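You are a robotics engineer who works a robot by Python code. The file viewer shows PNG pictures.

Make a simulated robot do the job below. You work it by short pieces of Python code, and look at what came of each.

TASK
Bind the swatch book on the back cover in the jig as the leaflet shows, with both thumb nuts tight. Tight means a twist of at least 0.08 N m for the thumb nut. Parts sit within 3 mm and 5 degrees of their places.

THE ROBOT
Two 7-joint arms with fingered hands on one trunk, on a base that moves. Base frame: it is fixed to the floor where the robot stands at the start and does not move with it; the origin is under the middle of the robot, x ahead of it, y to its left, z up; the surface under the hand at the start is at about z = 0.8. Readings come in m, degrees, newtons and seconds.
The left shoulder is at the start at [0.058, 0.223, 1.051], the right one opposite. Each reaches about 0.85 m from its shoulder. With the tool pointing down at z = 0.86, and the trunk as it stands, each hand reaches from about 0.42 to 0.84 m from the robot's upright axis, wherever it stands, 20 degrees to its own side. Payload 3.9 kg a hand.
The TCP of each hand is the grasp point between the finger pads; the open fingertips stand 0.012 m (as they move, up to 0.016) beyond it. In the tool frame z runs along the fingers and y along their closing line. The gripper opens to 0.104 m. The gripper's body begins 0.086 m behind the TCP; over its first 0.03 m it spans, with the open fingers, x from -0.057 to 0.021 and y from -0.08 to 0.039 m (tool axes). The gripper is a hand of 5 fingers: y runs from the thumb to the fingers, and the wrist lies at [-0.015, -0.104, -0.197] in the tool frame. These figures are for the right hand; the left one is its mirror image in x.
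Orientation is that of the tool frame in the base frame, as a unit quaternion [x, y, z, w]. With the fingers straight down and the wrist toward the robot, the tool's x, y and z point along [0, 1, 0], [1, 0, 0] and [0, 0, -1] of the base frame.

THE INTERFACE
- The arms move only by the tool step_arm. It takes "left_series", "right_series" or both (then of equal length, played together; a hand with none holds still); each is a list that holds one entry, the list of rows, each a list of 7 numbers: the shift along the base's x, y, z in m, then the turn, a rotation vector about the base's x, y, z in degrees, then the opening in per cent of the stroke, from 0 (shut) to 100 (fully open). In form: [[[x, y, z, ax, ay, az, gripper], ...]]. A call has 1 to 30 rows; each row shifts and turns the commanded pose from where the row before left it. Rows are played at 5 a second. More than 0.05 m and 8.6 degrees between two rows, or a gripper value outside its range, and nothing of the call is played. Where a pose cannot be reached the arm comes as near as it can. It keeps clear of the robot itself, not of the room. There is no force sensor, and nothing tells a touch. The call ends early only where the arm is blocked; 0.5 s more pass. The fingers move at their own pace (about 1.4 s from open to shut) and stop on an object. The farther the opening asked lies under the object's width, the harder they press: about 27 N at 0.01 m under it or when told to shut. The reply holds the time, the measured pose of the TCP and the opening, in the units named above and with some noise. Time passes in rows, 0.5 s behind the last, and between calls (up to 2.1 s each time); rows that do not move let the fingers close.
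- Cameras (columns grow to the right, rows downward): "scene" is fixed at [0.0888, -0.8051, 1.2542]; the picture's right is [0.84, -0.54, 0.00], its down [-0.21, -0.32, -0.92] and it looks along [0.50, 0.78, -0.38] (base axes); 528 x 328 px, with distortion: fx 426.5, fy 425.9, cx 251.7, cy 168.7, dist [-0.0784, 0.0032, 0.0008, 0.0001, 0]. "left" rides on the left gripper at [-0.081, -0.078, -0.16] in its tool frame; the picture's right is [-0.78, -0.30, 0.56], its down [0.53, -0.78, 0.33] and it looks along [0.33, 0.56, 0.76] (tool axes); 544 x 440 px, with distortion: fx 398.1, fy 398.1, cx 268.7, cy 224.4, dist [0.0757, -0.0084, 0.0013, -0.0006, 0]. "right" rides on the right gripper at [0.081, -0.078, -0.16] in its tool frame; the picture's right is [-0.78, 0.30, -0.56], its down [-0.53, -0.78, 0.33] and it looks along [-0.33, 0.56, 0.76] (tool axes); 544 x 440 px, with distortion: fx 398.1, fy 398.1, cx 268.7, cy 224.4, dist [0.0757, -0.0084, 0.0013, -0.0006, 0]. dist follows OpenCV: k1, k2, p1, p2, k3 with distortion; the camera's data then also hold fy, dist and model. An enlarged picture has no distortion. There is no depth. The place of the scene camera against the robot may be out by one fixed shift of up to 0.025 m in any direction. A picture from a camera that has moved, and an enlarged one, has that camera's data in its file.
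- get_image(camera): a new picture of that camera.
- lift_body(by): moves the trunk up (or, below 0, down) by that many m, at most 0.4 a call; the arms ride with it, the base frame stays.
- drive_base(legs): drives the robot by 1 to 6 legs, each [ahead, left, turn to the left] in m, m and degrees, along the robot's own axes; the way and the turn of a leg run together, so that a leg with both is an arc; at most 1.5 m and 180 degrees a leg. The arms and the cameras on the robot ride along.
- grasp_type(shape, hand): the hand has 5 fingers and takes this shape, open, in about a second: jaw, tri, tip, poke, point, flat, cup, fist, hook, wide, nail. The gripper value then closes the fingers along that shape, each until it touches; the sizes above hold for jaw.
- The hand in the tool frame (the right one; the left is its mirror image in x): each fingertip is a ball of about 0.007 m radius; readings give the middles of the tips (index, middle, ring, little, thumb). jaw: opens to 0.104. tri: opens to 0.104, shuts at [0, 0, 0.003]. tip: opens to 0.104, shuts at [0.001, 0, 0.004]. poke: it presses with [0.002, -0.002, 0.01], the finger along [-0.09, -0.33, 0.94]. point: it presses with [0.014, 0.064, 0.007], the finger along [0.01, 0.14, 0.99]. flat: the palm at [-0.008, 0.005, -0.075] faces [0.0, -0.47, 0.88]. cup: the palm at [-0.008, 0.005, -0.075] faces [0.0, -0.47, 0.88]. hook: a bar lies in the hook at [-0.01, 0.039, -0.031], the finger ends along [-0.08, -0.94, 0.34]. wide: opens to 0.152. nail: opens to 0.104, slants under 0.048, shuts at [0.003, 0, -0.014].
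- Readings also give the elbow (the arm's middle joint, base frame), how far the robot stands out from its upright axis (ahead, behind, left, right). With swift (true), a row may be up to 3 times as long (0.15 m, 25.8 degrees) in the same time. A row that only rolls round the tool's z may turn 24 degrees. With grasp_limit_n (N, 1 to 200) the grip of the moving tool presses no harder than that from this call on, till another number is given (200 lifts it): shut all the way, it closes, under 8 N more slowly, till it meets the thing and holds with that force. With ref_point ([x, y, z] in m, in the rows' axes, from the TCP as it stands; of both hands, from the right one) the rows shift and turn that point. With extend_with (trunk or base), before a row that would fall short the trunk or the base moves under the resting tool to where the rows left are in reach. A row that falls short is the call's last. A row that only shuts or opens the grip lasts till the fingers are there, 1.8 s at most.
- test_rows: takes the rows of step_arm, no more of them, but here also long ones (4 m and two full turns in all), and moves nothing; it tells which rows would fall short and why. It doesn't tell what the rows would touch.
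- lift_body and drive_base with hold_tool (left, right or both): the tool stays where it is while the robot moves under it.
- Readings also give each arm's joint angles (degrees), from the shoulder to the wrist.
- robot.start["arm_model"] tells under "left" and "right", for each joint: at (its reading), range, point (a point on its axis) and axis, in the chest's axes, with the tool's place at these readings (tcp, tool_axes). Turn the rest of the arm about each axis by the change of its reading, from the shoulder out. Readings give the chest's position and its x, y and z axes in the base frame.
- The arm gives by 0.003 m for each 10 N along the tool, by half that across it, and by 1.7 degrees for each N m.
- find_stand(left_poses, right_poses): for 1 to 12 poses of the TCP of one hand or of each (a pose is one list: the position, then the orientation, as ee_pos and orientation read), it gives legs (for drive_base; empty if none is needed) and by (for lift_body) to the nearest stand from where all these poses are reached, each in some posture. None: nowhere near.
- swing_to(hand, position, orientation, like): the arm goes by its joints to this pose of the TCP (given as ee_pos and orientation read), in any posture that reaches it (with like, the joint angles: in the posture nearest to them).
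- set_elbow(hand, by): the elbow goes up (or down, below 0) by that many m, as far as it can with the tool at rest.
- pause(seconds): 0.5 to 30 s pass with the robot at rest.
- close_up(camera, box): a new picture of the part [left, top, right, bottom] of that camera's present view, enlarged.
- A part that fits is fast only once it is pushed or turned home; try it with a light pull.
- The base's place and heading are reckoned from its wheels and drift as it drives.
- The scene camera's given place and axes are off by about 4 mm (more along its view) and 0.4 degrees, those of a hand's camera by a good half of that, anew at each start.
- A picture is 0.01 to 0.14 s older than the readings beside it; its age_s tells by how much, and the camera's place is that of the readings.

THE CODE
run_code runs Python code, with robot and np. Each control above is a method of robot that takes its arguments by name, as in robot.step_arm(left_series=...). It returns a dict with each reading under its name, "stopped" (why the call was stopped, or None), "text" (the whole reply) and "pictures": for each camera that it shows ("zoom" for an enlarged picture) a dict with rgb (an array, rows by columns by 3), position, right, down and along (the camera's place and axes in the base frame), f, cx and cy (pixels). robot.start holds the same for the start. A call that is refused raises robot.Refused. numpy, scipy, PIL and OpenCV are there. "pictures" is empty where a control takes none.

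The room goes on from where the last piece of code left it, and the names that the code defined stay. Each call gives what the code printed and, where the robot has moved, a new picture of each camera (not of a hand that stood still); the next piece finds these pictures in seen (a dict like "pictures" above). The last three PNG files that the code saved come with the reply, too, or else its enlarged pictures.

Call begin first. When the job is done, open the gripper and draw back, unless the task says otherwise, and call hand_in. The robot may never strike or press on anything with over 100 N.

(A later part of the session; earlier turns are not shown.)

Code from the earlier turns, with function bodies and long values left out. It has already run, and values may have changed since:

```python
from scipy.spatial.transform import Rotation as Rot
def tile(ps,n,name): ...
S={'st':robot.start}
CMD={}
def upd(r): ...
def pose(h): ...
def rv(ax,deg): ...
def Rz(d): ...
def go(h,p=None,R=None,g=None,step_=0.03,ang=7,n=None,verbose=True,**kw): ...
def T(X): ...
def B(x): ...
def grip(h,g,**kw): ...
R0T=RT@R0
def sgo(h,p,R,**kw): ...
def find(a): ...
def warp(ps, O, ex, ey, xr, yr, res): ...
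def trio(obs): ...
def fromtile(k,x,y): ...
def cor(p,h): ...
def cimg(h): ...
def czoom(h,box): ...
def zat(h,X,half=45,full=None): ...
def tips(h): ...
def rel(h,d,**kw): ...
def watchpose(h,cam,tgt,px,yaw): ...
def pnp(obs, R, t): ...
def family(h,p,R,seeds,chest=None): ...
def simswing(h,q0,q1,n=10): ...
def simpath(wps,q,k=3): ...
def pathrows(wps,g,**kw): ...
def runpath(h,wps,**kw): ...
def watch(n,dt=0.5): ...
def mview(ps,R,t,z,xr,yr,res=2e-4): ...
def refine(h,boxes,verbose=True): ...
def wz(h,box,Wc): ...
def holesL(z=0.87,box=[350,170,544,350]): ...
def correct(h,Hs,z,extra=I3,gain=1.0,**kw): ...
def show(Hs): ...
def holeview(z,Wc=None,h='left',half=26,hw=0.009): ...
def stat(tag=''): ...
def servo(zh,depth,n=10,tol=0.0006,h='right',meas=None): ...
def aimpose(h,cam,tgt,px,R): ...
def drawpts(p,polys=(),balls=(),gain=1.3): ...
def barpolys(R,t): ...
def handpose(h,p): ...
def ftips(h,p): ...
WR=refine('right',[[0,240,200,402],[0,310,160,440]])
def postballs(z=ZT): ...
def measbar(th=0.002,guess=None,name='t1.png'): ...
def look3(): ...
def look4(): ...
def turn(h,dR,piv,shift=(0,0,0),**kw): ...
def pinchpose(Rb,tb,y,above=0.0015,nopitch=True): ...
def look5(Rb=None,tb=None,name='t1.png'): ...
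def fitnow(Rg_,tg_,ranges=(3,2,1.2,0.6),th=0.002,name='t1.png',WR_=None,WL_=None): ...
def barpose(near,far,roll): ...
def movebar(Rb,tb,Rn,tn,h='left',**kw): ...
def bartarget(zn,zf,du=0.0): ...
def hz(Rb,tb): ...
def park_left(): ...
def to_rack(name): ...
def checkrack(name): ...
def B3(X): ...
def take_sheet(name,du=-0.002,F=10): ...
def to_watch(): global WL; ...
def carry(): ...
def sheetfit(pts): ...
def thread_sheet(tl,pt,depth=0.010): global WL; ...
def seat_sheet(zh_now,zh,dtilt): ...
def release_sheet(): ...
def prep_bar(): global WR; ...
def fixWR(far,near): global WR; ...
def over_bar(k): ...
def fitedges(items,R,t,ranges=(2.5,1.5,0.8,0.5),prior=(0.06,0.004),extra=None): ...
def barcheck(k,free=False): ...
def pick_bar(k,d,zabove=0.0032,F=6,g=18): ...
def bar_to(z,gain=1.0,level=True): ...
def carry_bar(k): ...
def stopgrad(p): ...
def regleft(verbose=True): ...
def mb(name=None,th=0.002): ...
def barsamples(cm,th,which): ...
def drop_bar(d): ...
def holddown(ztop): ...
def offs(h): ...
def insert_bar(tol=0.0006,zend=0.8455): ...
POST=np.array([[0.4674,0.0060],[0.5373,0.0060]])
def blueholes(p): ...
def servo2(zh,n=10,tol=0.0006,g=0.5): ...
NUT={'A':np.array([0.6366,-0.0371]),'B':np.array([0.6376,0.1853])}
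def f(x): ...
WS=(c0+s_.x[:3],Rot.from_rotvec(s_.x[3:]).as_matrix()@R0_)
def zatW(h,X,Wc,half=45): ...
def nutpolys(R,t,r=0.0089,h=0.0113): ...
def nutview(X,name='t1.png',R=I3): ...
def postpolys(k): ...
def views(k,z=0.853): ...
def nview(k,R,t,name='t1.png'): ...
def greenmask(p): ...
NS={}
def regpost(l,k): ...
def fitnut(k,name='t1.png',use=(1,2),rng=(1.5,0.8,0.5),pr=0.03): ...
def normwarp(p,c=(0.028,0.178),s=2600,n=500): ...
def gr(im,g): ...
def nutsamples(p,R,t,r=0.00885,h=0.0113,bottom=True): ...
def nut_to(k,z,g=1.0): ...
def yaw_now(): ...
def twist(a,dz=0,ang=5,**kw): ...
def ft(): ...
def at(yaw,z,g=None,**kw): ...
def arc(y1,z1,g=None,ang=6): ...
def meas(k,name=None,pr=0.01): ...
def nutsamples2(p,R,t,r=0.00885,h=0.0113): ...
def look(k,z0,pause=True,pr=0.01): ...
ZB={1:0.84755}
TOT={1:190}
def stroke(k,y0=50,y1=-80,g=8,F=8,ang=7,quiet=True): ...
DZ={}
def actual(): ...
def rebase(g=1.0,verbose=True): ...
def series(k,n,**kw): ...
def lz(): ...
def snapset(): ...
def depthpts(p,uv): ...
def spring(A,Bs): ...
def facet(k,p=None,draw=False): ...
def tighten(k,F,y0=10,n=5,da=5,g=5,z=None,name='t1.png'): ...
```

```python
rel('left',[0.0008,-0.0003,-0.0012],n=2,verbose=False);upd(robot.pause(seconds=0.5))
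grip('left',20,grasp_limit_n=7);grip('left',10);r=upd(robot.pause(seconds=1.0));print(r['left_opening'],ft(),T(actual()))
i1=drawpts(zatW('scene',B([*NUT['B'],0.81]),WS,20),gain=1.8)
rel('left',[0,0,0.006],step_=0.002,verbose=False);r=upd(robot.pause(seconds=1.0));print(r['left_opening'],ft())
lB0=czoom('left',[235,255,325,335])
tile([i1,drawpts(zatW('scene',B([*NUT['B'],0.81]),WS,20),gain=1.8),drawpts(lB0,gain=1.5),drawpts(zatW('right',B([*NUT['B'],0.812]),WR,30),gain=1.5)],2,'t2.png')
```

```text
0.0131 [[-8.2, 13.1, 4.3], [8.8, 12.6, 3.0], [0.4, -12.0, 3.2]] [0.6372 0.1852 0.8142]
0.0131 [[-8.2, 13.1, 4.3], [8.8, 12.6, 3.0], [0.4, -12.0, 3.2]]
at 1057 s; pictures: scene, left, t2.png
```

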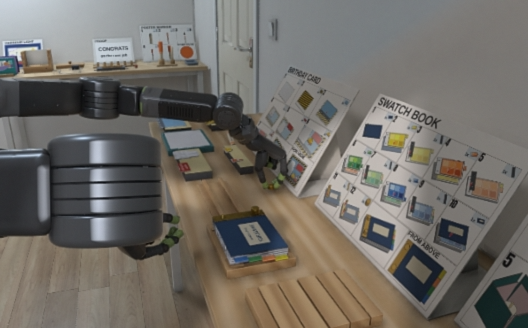

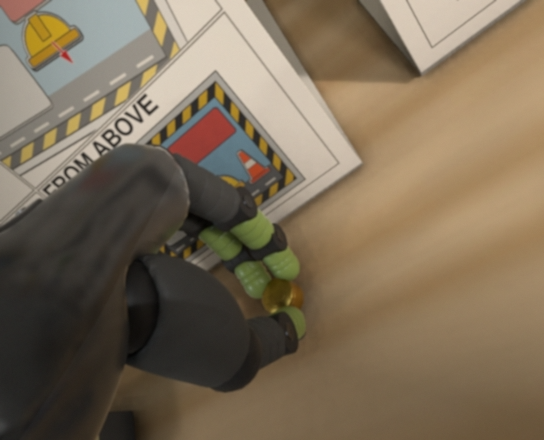

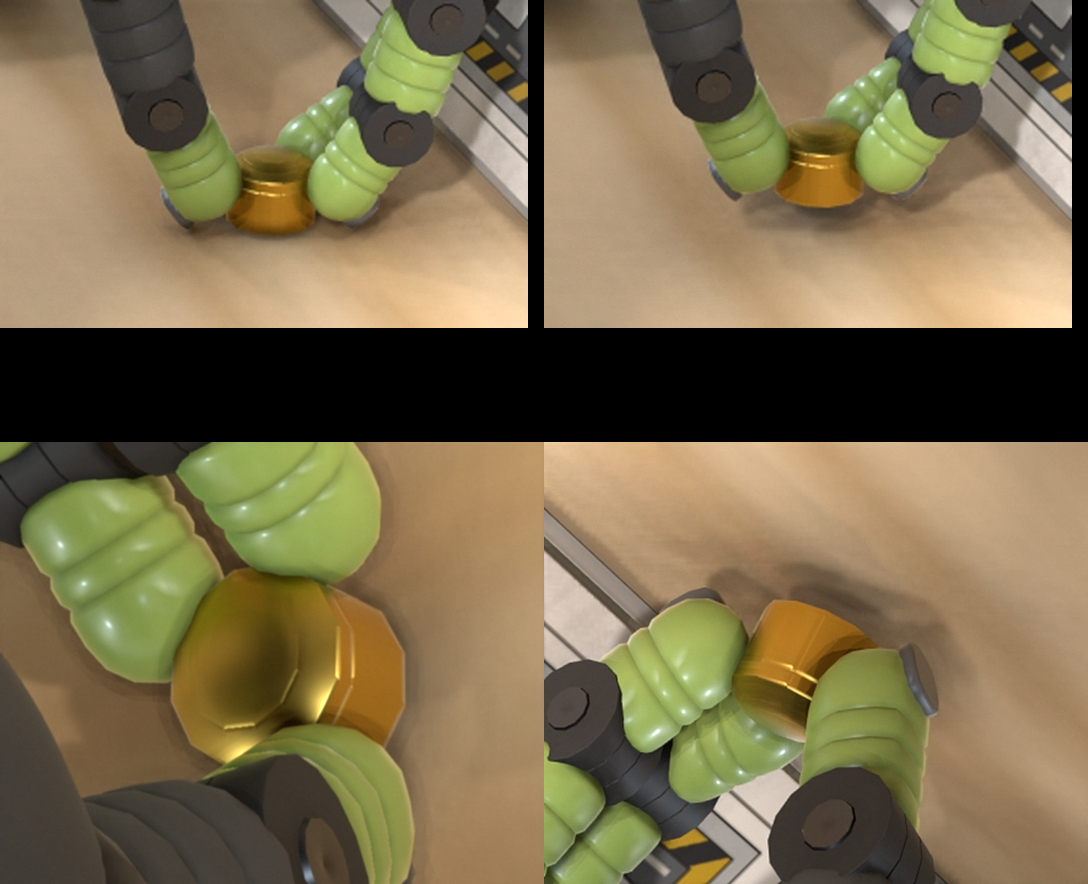

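```python
p_,R_=CMD['left'];go('left',np.r_[p_[:2],0.89],R_,step_=0.01,verbose=False)
Rn=Rz(-20)@R0T
sgo('left',B([POST[0][0]-0.001,POST[0][1]-0.001,0.89]),Rn,step_=0.015)
go('left',B([POST[0][0]-0.001,POST[0][1]-0.001,0.874]),Rn,step_=0.005);upd(robot.pause(seconds=0.5))
hp,hR=handpose('left',cimg('left'));NS['G']=(hR.T,np.array([-0.0003,0.0013,0.0137]))
tt=fitnut(0,pr=0.004)
pr_=zatW('right',B([*POST[0],0.848]),WR,18);ps_=zatW('scene',B([*POST[0],0.848]),WS,12)
tile([drawpts(pr_,postpolys(0),gain=1.5),drawpts(ps_,postpolys(0),gain=1.8),gr(normwarp(lB0),1.4),gr(normwarp(czoom('left',[235,255,325,335])),1.8)],2,'t2.png')
```

```text
left at [ 0.4506 -0.1151  0.8945] err [-0.0002  0.0011  0.0045] [-0.2  0.   0. ] open 0.0118 q [89.7, 37.7, -85.7, 102.1, 58.1, -66.0, 50.0]
left at [ 0.4516 -0.1145  0.8768] err [0.0008 0.0017 0.0028] [-0.2  0.   0. ] open 0.0136 q [87.9, 37.7, -86.3, 102.1, 56.1, -64.7, 50.6]
fit (57, 0.164) err [-0.06 -0.11] zbot 0.863 lean(u,v) [ 0.  -0.1] in hand [-0.9  1.4 14.9] open 0.012
at 1065 s; pictures: scene, left, t1.png, t2.png
```

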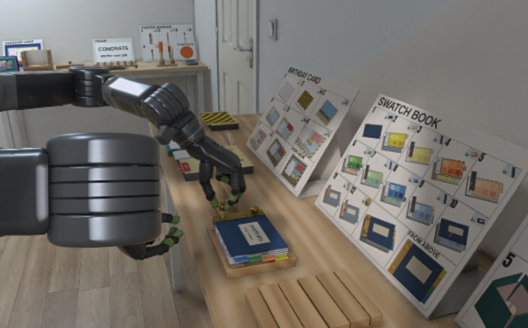

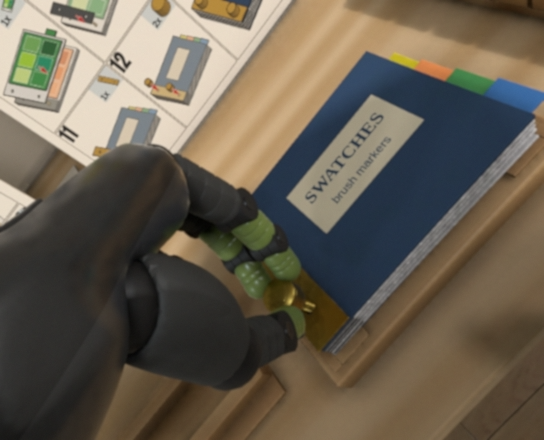

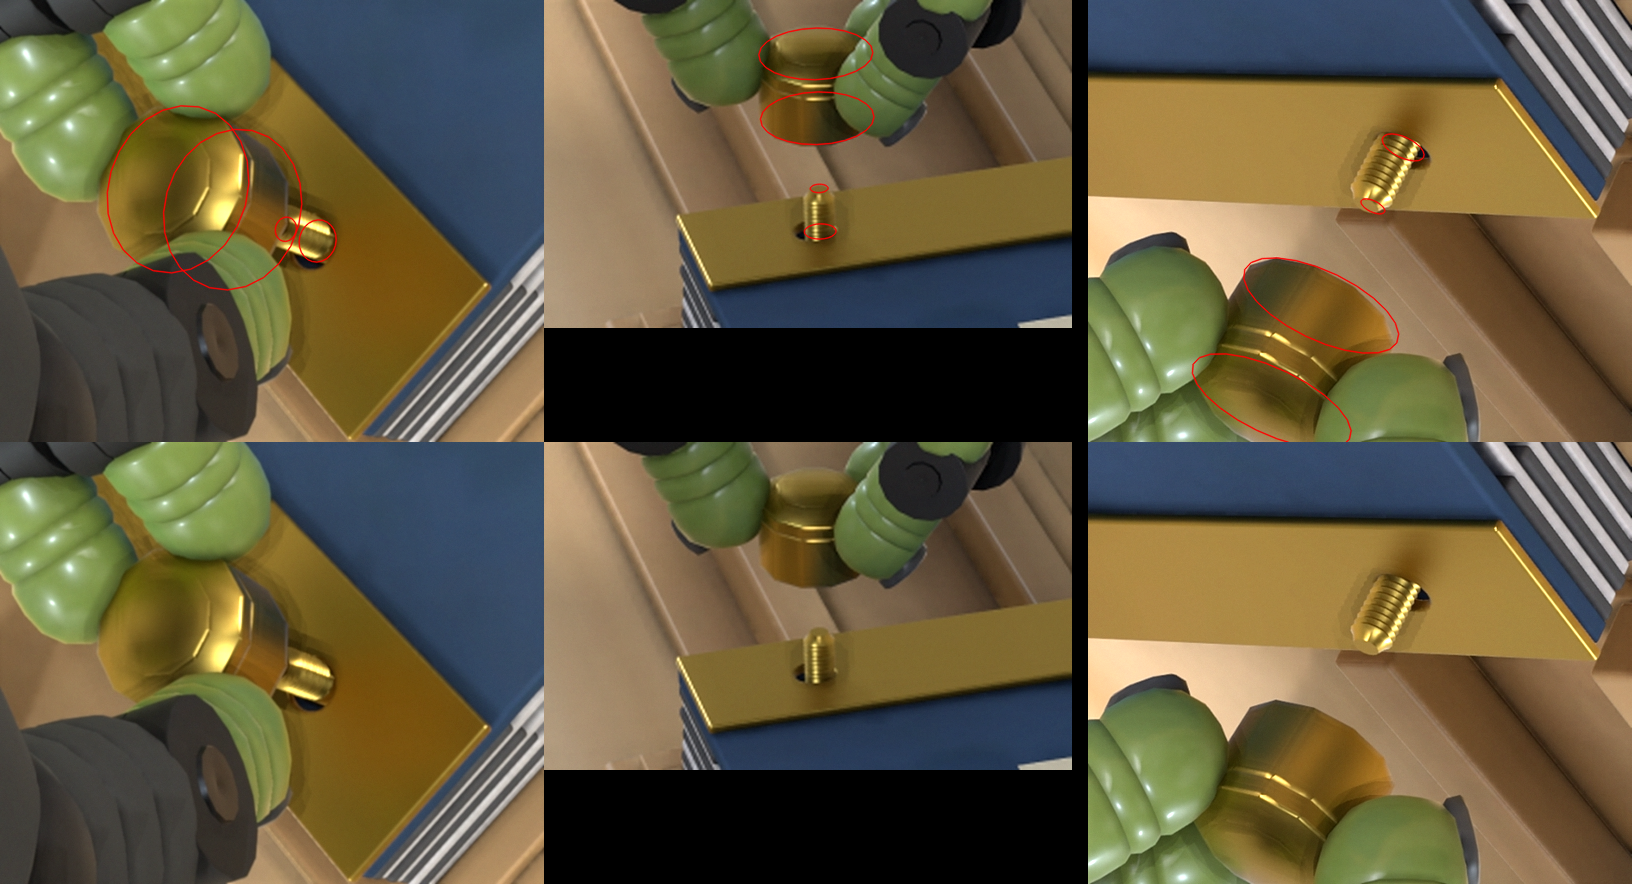

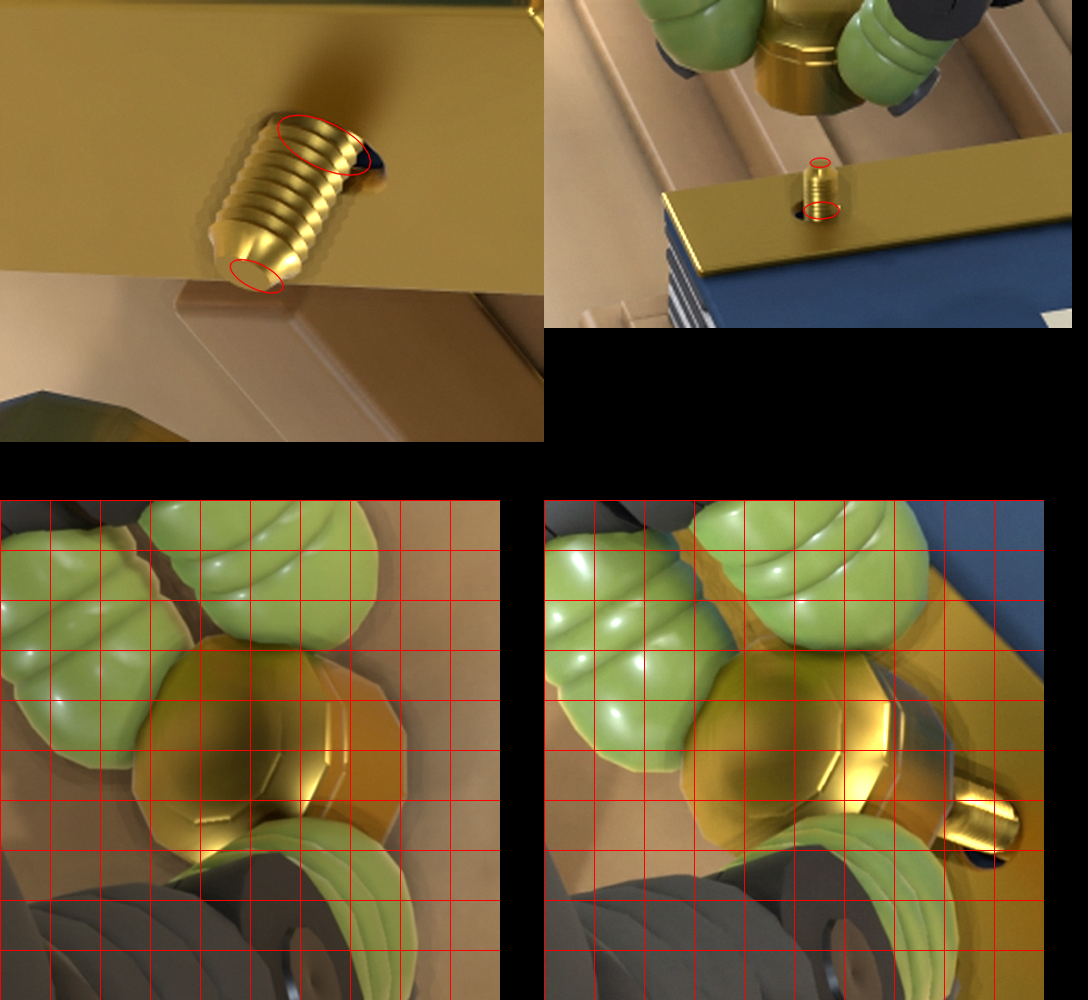

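```python
turn('left',rv(B([-0.44,0.9,0]),2.5),T(NS['t']),[0,0,-0.004],n=4,verbose=False);upd(robot.pause(seconds=0.5))
hp,hR=handpose('left',cimg('left'));NS['G']=(hR.T,NS['G'][1]);tt=fitnut(0,None,pr=0.004)
nut_to(0,0.8535,0.7);tt=fitnut(0,None,pr=0.004)
for i in range(6):
    e=(POST[0]-tt[:2]);dz=-0.0016 if (np.linalg.norm(e)<0.0009 or tt[2]<0.8495) else (0.8522-tt[2])*0.5
    rel('left',[e[0]*0.4,e[1]*0.4,dz],n=2,verbose=False);upd(robot.pause(seconds=0.5));tt=fitnut(0,'t1.png',pr=0.004);print(T(CMD['left'][0]),T(actual()))
    if tt[2]<0.8484: break
```

```text
fit (68, 0.169) err [-0.01 -0.9 ] zbot 0.8596 lean(u,v) [ 0.1 -0.1] in hand [-1.8  3.2 14.6] open 0.012
fit (64, 0.159) err [ 0.26 -0.77] zbot 0.8535 lean(u,v) [0.2 0. ] in hand [-1.7  1.5 13.6] open 0.0112
fit (67, 0.148) err [0.25 0.41] zbot 0.8512 lean(u,v) [ 0.2 -0.1] in hand [-1.1  1.6 14.6] open 0.0116
[0.4658 0.0056 0.8624] [0.4656 0.0076 0.8658]
fit (69, 0.143) err [-0.28 -0.76] zbot 0.8489 lean(u,v) [ 0.2 -0.1] in hand [-0.5  1.6 13.4] open 0.0108
[0.4657 0.0054 0.8608] [0.4648 0.0057 0.8627]
fit (67, 0.064) err [ 0.17 -0.43] zbot 0.8478 lean(u,v) [ 0.  -0.1] in hand [-0.8  1.5 12.5] open 0.0121
[0.4658 0.0057 0.8592] [0.4662 0.0069 0.8611]
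at 1073 s; pictures: scene, left, t1.png
```

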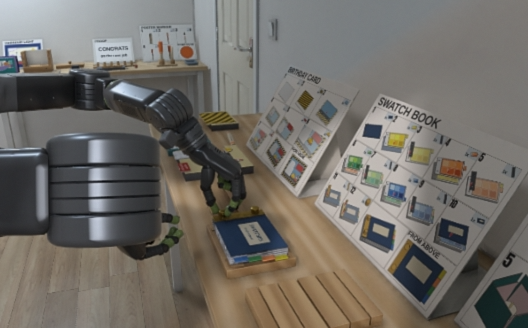

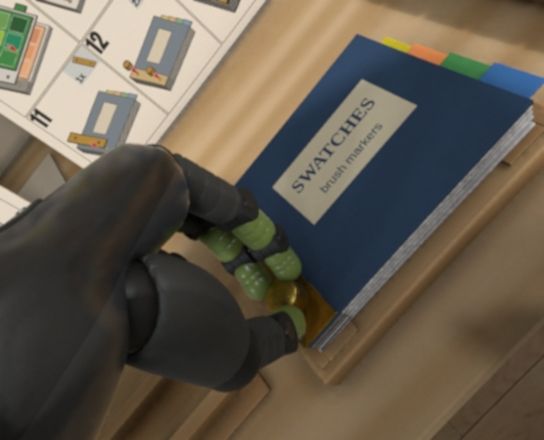

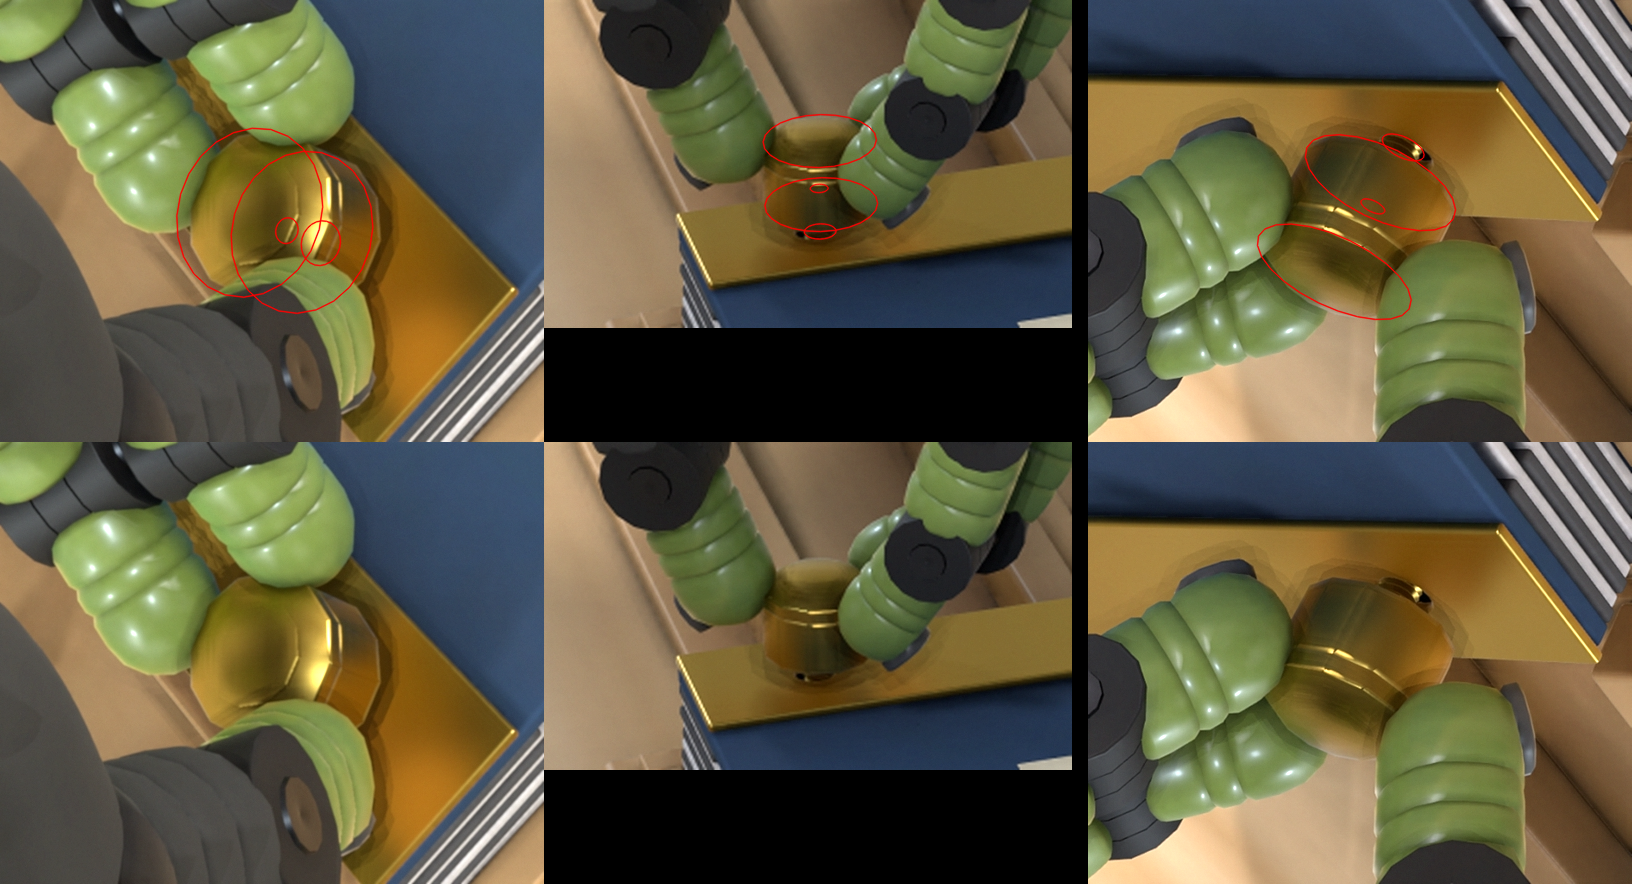

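```python
PIV=np.array([0.4665,0.0038])
at(-20,0.8572,n=4);upd(robot.pause(seconds=0.5));print(T(actual()),ft())
tt=fitnut(0,None,pr=0.004)
arc(-85,0.8558,ang=5);upd(robot.pause(seconds=0.5));print(T(actual()),ft())
grip('left',26);arc(-20,0.857,ang=8)
tt,L=look(0,0.8477);ZB[0]=tt[2];TOT[0]=65;rebase(0.5)
L2=stroke(0,y0=40,y1=-90,quiet=False);rebase(0.3)
tile(L+L2,3,'t1.png')
```

```text
[0.4652 0.0059 0.8618] [[-8.6, 11.5, 4.0], [9.4, 12.0, 4.9], [0.1, -13.9, 3.3]]
fit (62, 0.111) err [ 0.1 -0.5] zbot 0.8481 lean(u,v) [-1.6 -1.4] in hand [-1.2  1.8 13.8] open 0.0122
[0.4668 0.0059 0.8598] [[-8.6, 11.5, 4.0], [8.6, 12.3, 2.5], [0.1, -13.9, 3.3]]
fit (123, 0.104) err [-0.44 -1.  ] zbot 0.84772 lean [0.5 0.5]
rebase [-0.3 -1.1  0.2] elbow z 1.0777
open 0.0127 0.012 [[-8.8, 13.5, 3.9], [9.0, 13.4, 3.2], [0.0, -12.9, 1.6]] [[-8.6, 11.1, 3.4], [8.7, 12.2, 4.0], [0.8, -13.4, 3.3]]
fit (124, 0.145) err [-0.21 -1.41] zbot 0.84747 lean [0.5 0.6]
rebase [ 0.8 -0.6 -1.9] elbow z 1.0844
at 1096 s; pictures: scene, left, t1.png
```

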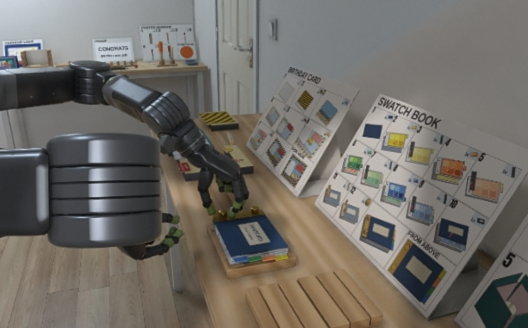

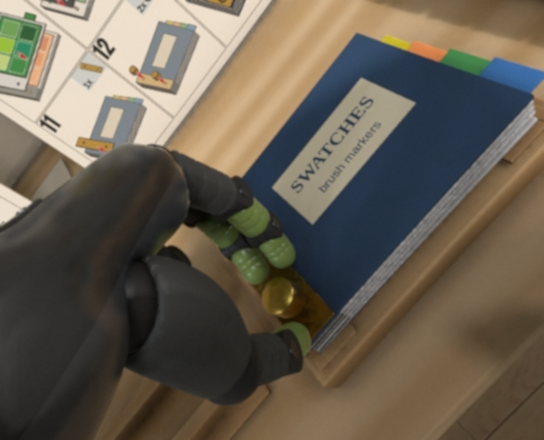

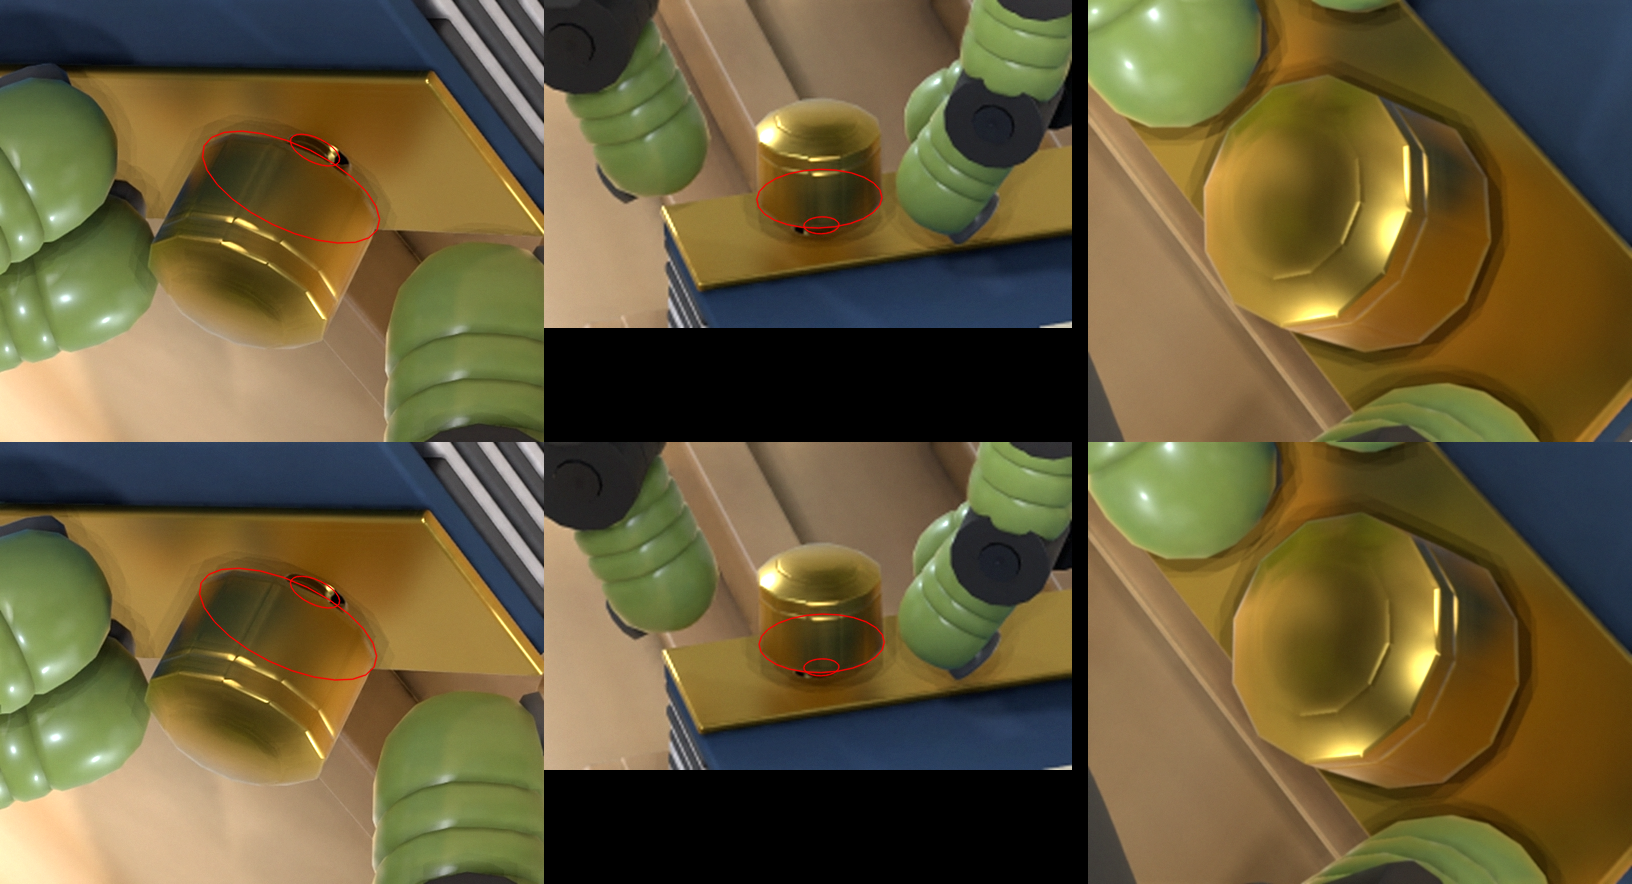

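```python
L2=stroke(0,y0=40,y1=-90);rebase(0.3)
def shiftz(A,Bs):
    import io,contextlib
    b=io.StringIO()
    with contextlib.redirect_stdout(b): spring(A,Bs)
    return b.getvalue().strip()
z=ZB[0]+0.0098
arc(-20,z+0.002);arc(-20,z);upd(robot.pause(seconds=0.5))
grip('left',5,grasp_limit_n=200);upd(robot.pause(seconds=0.8));print(ft(),S['st']['left_opening'],T(actual()))
A0=snapset();ims=[drawpts(zatW('scene',B([*POST[0],0.851]),WS,16),gain=1.8)]
for i in range(5):
    arc(-20,z-0.0012*(i+1));upd(robot.pause(seconds=0.6));print(-1.2*(i+1),shiftz(A0,snapset()),ft(),T(actual())[2])
    ims.append(drawpts(zatW('scene',B([*POST[0],0.851]),WS,16),gain=1.8))
    if T(actual())[2]<0.8578: break
tile(ims,3,'t1.png')
```

```text
fit (118, 0.179) err [-0.26 -1.04] zbot 0.84703 lean [0.2 0.5]
rebase [-1.3  1.8  1.2] elbow z 1.0956
[[-7.7, 8.8, 2.7], [8.9, 12.0, 3.9], [0.0, -6.1, 0.0]] 0.0088 [0.4643 0.006  0.8644]
-1.2 spring rot [ 0.053 -0.053  0.058] +- 0.001 shift mm [0.22 0.23 0.02] [80, 58, 1, 5, 2] 0.02 [[-8.8, 7.3, 2.9], [9.4, 12.8, 4.0], [-0.4, -6.4, 0.7]] 0.8643782791936592
-2.4 spring rot [ 0.035 -0.061  0.069] +- 0.001 shift mm [ 0.35  0.19 -0.02] [80, 58, 1, 5, 1] 0.02 [[-8.8, 7.3, 2.9], [9.4, 11.1, 4.4], [-0.4, -6.4, 0.7]] 0.8643793223961433
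-3.5999999999999996 spring rot [ 0.024 -0.103  0.076] +- 0.001 shift mm [ 0.44  0.16 -0.08] [80, 58, 1, 5, 1] 0.02 [[-8.8, 7.3, 2.9], [9.4, 11.1, 4.4], [-0.4, -6.4, 0.7]] 0.8643690639075303
-4.8 spring rot [ 0.013 -0.152  0.084] +- 0.001 shift mm [ 0.51  0.13 -0.11] [80, 58, 1, 5, 2] 0.02 [[-8.8, 7.3, 2.9], [9.4, 11.1, 4.4], [-0.4, -6.4, 0.7]] 0.866006546629775
-6.0 spring rot [-0.008 -0.219  0.087] +- 0.001 shift mm [ 0.61  0.1  -0.22] [80, 58, 1, 5, 2] 0.02 [[-8.8, 7.3, 2.9], [9.4, 11.1, 4.4], [-0.4, -6.4, 0.7]] 0.8659291495304879
at 1118 s; pictures: scene, left, t1.png
```

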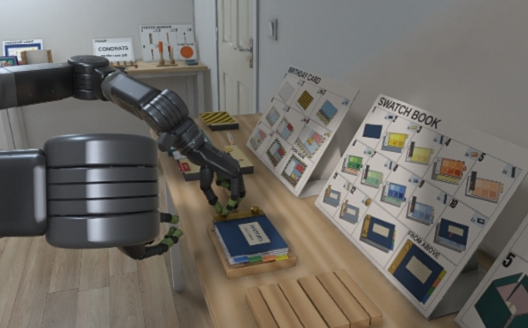

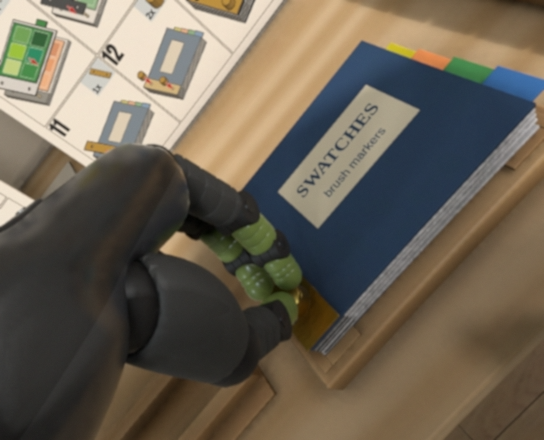

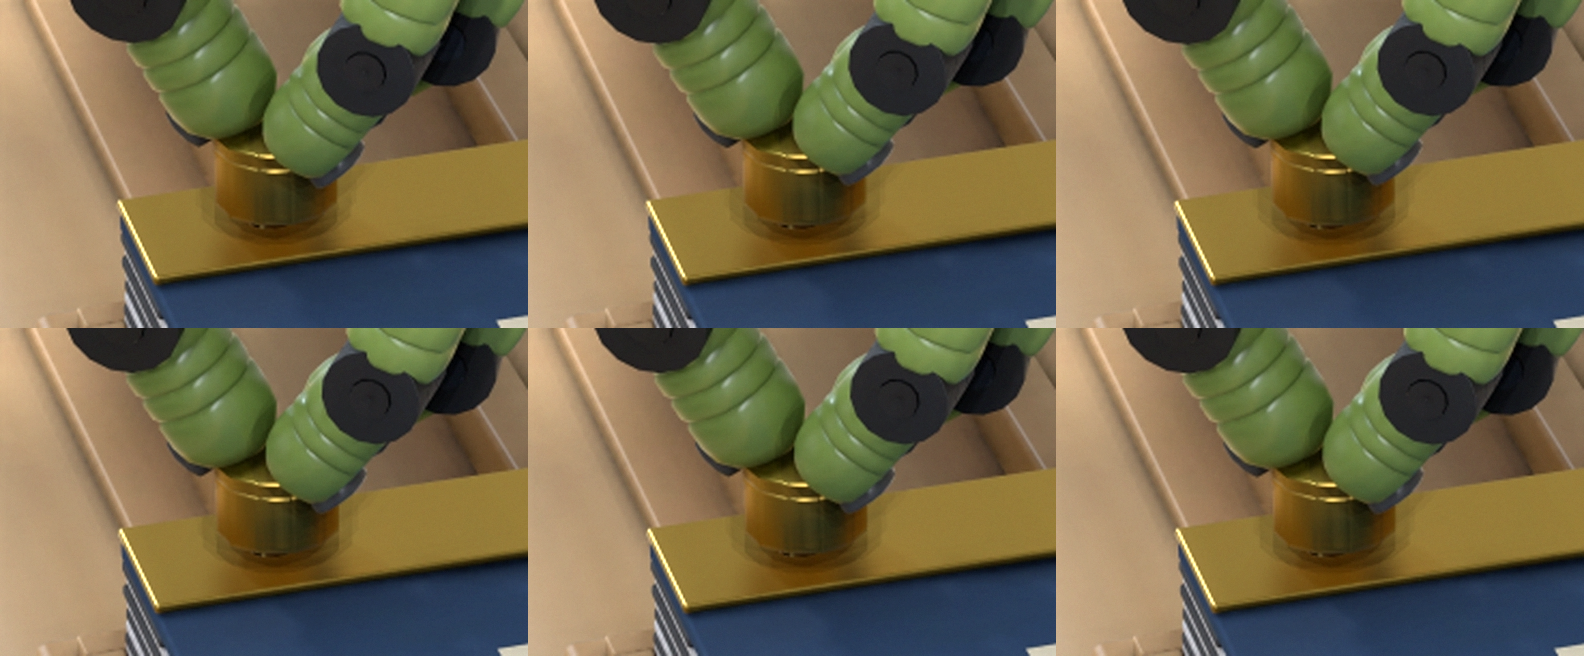

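```python
rel('left',[0,0,0.016],step_=0.003,verbose=False);grip('left',26);rel('left',[0,0,0.01],verbose=False);upd(robot.pause(seconds=0.5));rebase(1.0)
r=upd(robot.set_elbow(hand='left',by=-0.04));upd(robot.pause(seconds=0.5))
CMD['left']=(CMD['left'][0],pose('left')[1]);rebase();go('left',None,Rz(-20)@R0T,verbose=False)
at(-20,0.866,step_=0.004);upd(robot.pause(seconds=0.5));rebase(0.7);at(-20,ZB[0]+0.009,step_=0.003);upd(robot.pause(seconds=0.5));rebase(0.5)
print(np.degrees(Rot.from_matrix(pose('left')[1]@CMD['left'][1].T).as_rotvec()))
tt,L=look(0,ZB[0],False);tile(L,3,'t1.png');print(T(actual()))
```

```text
rebase [-1.2  0.6  0.8] elbow z 1.1037
rebase [ 1.1 -0.5 -0.2] elbow z 1.0718
rebase [-0.  -0.3  1. ] elbow z 1.0678
rebase [ 0.3 -0.6  0.1] elbow z 1.06
[-0.2033 -0.1058  0.2823]
fit (117, 0.176) err [ 0.16 -0.92] zbot 0.84712 lean [0.2 0.4]
[0.4653 0.0052 0.8599]
at 1127 s; pictures: scene, left, t1.png
```

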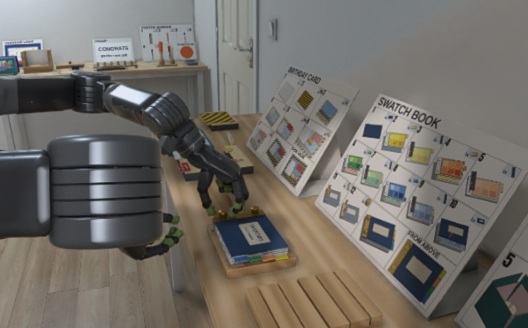

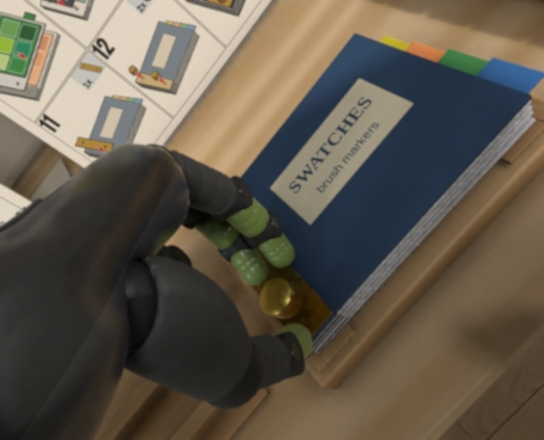

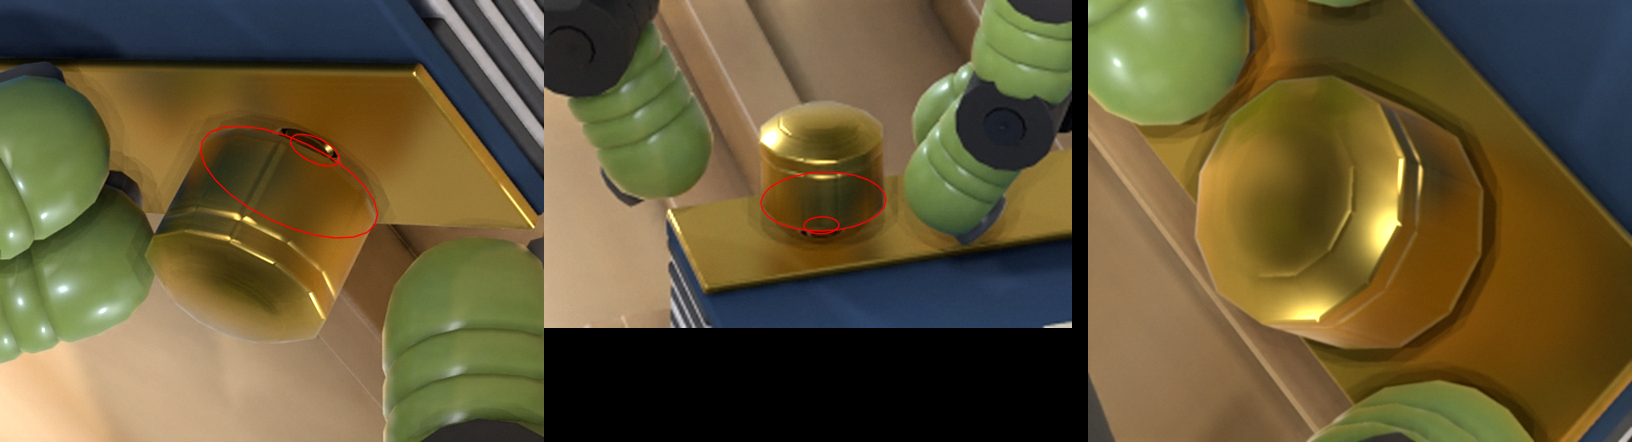

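```python
ZB[0]=tt[2]
def stroke(k,y0=40,y1=-90,g=8,F=8,ang=7,quiet=True):
    z=max(ZB[k]+0.0085,0.8535);press=min(0.001,z-0.8532)
    if not arc(y0,z,ang=8.4): return
    grip('left',g,grasp_limit_n=F);upd(robot.pause(seconds=0.5));o0=S['st']['left_opening'];f0=ft()
    if o0<0.0102: print('grip odd',o0,f0);grip('left',26);return
    if not arc(y0-14,z-press*0.8,ang=ang): return
    if not arc(y1,z-press,ang=ang): return
    if not quiet: print('open',o0,S['st']['left_opening'],f0,ft())
    grip('left',26);arc(-20,z,ang=8.4);TOT[k]=TOT.get(k,0)+y0-y1
    tt,L=look(k,ZB[k]-0.00028);DZ[k]=ZB[k]-tt[2];ZB[k]=tt[2];return L
Ls=series(0,5)
```

```text
fit (120, 0.106) err [-0.35 -1.08] zbot 0.84674 lean [0.2 0.4]
rebase [0.3 0.9 0.3] elbow z 1.0679
fit (114, 0.143) err [ 0.34 -0.47] zbot 0.84643 lean [0.2 0.3]
rebase [-0.8  0.6 -0.2] elbow z 1.0805
fit (122, 0.13) err [ 0.4  -0.43] zbot 0.84623 lean [0.6 0.3]
rebase [ 0.4  0.3 -0.9] elbow z 1.0911
fit (119, 0.133) err [-0.07 -0.22] zbot 0.846 lean [0.5 0.3]
rebase [-0.3  1.7 -0.8] elbow z 1.1027
fit (119, 0.125) err [-0.55 -1.29] zbot 0.84585 lean [0.7 0.3]
rebase [-0.9  0.3  1. ] elbow z 1.1091
{1: 1750, 0: 975}
at 1196 s; pictures: scene, left, t1.png
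```

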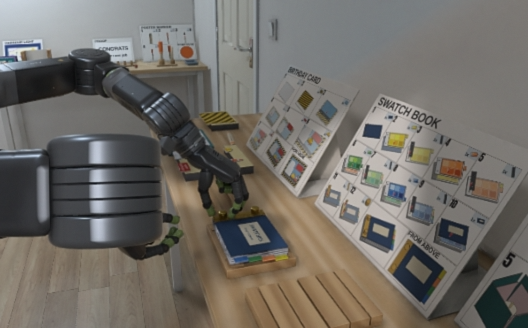

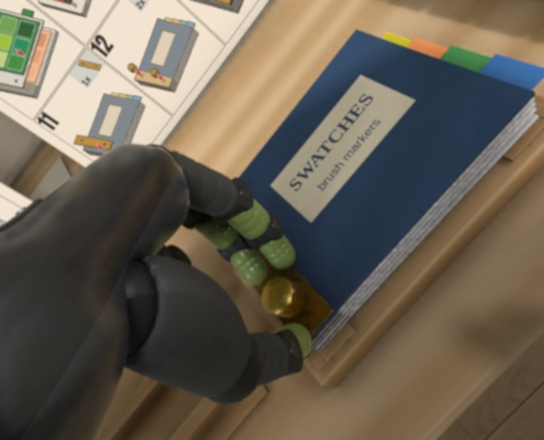

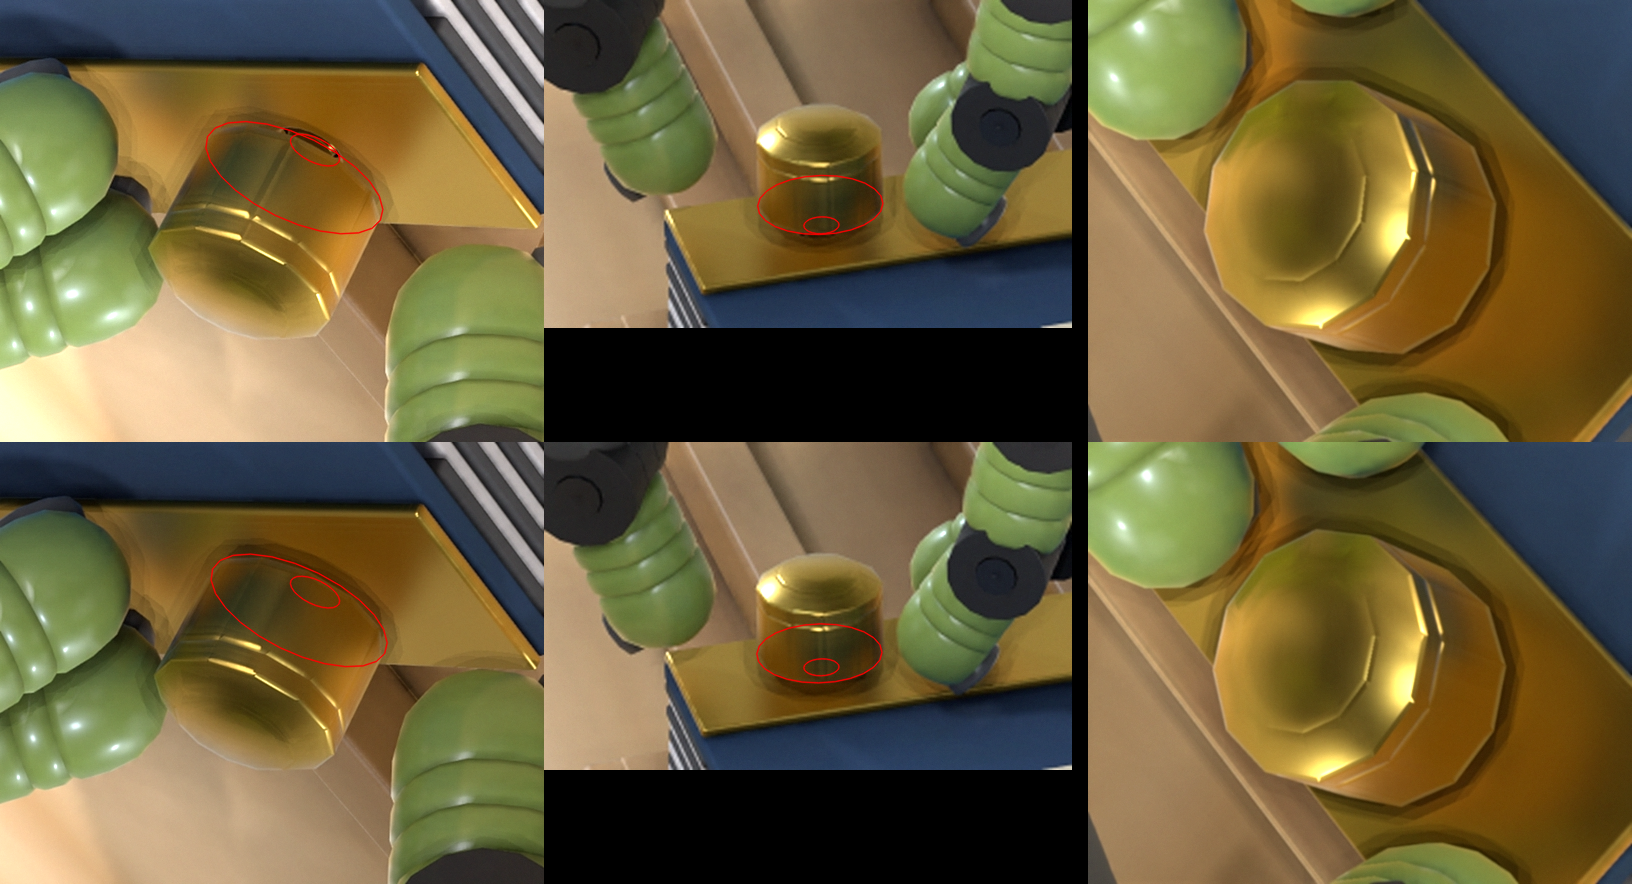

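```python
Ls=series(0,2)
def istroke(k,y0=40,y1=-90,da=10,g=8,F=8):
    z=max(ZB[k]+0.0085,0.8535)
    arc(y0,z,ang=8.4);upd(robot.pause(seconds=0.5));phs=[facet(k)]
    grip('left',g,grasp_limit_n=F);upd(robot.pause(seconds=0.5));phs.append(facet(k));y=y0;stall=0
    while y>y1 and stall<3:
        y-=da;arc(y,z-0.0003,ang=5);phs.append(facet(k));stall=stall+1 if abs((phs[-1]-phs[-2]+15)%30-15)<2 else 0
    print(ft(),S['st']['left_opening'])
    grip('left',26);upd(robot.pause(seconds=0.5));phs.append(facet(k));d=(np.diff(phs)+18)%30-18;print('steps',d.round(1),'sum',d.sum().round(1),'phase',round(phs[-1],1))
    arc(-20,z,ang=8.4);tt,L=look(k,ZB[k]-0.0002);ZB[k]=tt[2];rebase(0.3);TOT[k]+=-d.sum();return d,L
d,L=istroke(0);tile(L,3,'t1.png')
```

```text
fit (117, 0.144) err [ 0.52 -1.09] zbot 0.84552 lean [0.4 0.5]
rebase [2.  1.4 0.2] elbow z 1.125
fit (120, 0.112) err [ 0.37 -1.39] zbot 0.84544 lean [0.5 0.5]
rebase [ 0.4  0.9 -0.5] elbow z 1.1376
{1: 1750, 0: 1235}
[[-9.0, 13.2, 3.9], [9.0, 10.4, 3.8], [-0.8, -14.2, 2.8]] 0.0118
steps [  0.3  -6.3  -9.9  -8.9  -9.2  -9.1  -7.1 -10.2  -9.3  -9.4 -10.4  -8.7 -10.3  -2.1   0. ] sum -110.7 phase 12.0
fit (121, 0.155) err [-0.34 -1.37] zbot 0.84509 lean [0.5 0.5]
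rebase [-0.6 -0.7 -0.2] elbow z 1.1499
at 1245 s; pictures: scene, t1.png
```

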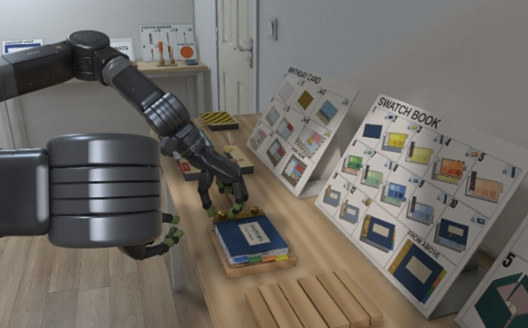

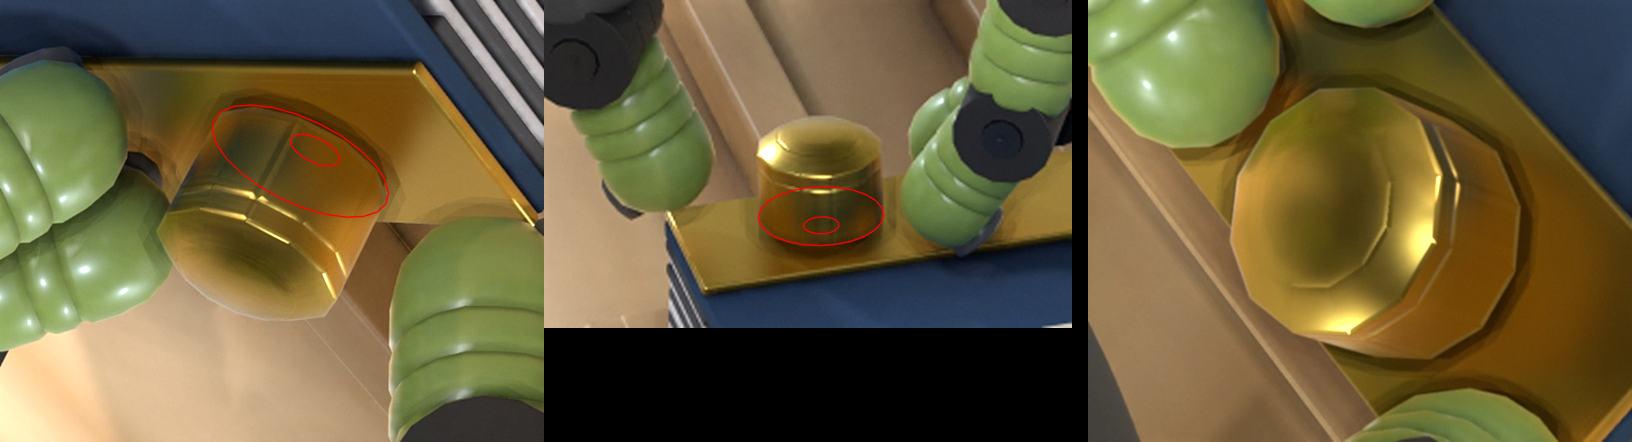

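```python
def elbowdown(k,by):
    rel('left',[0,0,0.025],step_=0.01,verbose=False)
    upd(robot.set_elbow(hand='left',by=by));upd(robot.pause(seconds=0.5))
    CMD['left']=(CMD['left'][0],pose('left')[1]);rebase();go('left',None,Rz(-20)@R0T,verbose=False)
    at(-20,0.866,step_=0.005);upd(robot.pause(seconds=0.5));rebase(0.7);at(-20,max(ZB[k]+0.009,0.8545),step_=0.003);upd(robot.pause(seconds=0.5));rebase(0.5)
    print(np.degrees(Rot.from_matrix(pose('left')[1]@CMD['left'][1].T).as_rotvec()).round(1))
elbowdown(0,-0.10)
d,L=istroke(0);tile(L,3,'t1.png')
```

```text
rebase [-0.1 -0.4 -0.5] elbow z 1.0607
rebase [-0.5  1.1 -0.3] elbow z 1.0536
rebase [ 0.3 -0.9 -0.3] elbow z 1.0459
[ 0.3 -0.3  0.2]
[[-7.8, 12.3, 4.5], [9.1, 11.9, 4.5], [0.1, -15.0, 3.2]] 0.0121
steps [ -0.1  -7.3  -9.1 -11.5 -10.8 -10.2  -9.9  -6.9  -8.8  -9.9  -8.1  -9.   -4.8  -8.   -1. ] sum -115.4 phase 16.2
fit (119, 0.168) err [-0.17 -0.64] zbot 0.84484 lean [0.6 0.3]
rebase [-0.3 -0.5  1.3] elbow z 1.056
at 1273 s; pictures: scene, t1.png
```

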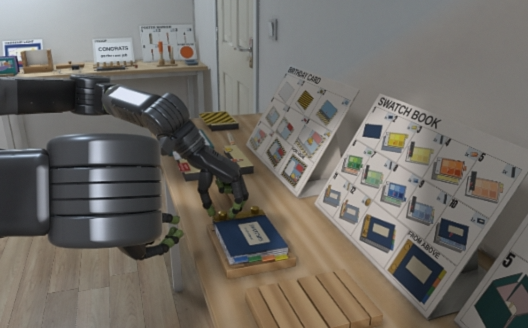

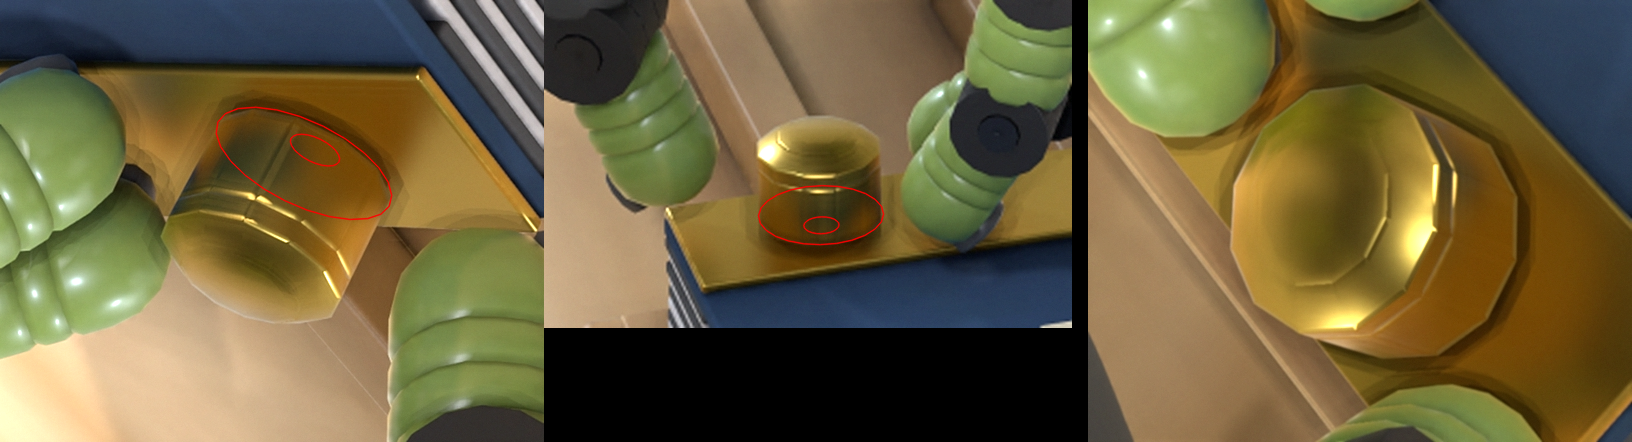

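```python
d,L=istroke(0);tile(L,3,'t1.png')
```

```text
[[-8.5, 12.7, 3.5], [8.9, 11.5, 3.6], [-0.6, -13.8, 3.1]] 0.0109
steps [ 0.2 -5.4 -7.3 -9.4 -6.7 -1.7 -3.  -1.6 -0.5 -2.2 -0.5  2.5 -1.3 -1.9  1.6] sum -37.2 phase 8.1
fit (121, 0.174) err [ 0.44 -0.99] zbot 0.8447 lean [0.6 0.6]
rebase [ 1.1  0.1 -0.3] elbow z 1.0637
at 1296 s; pictures: scene, t1.png
```

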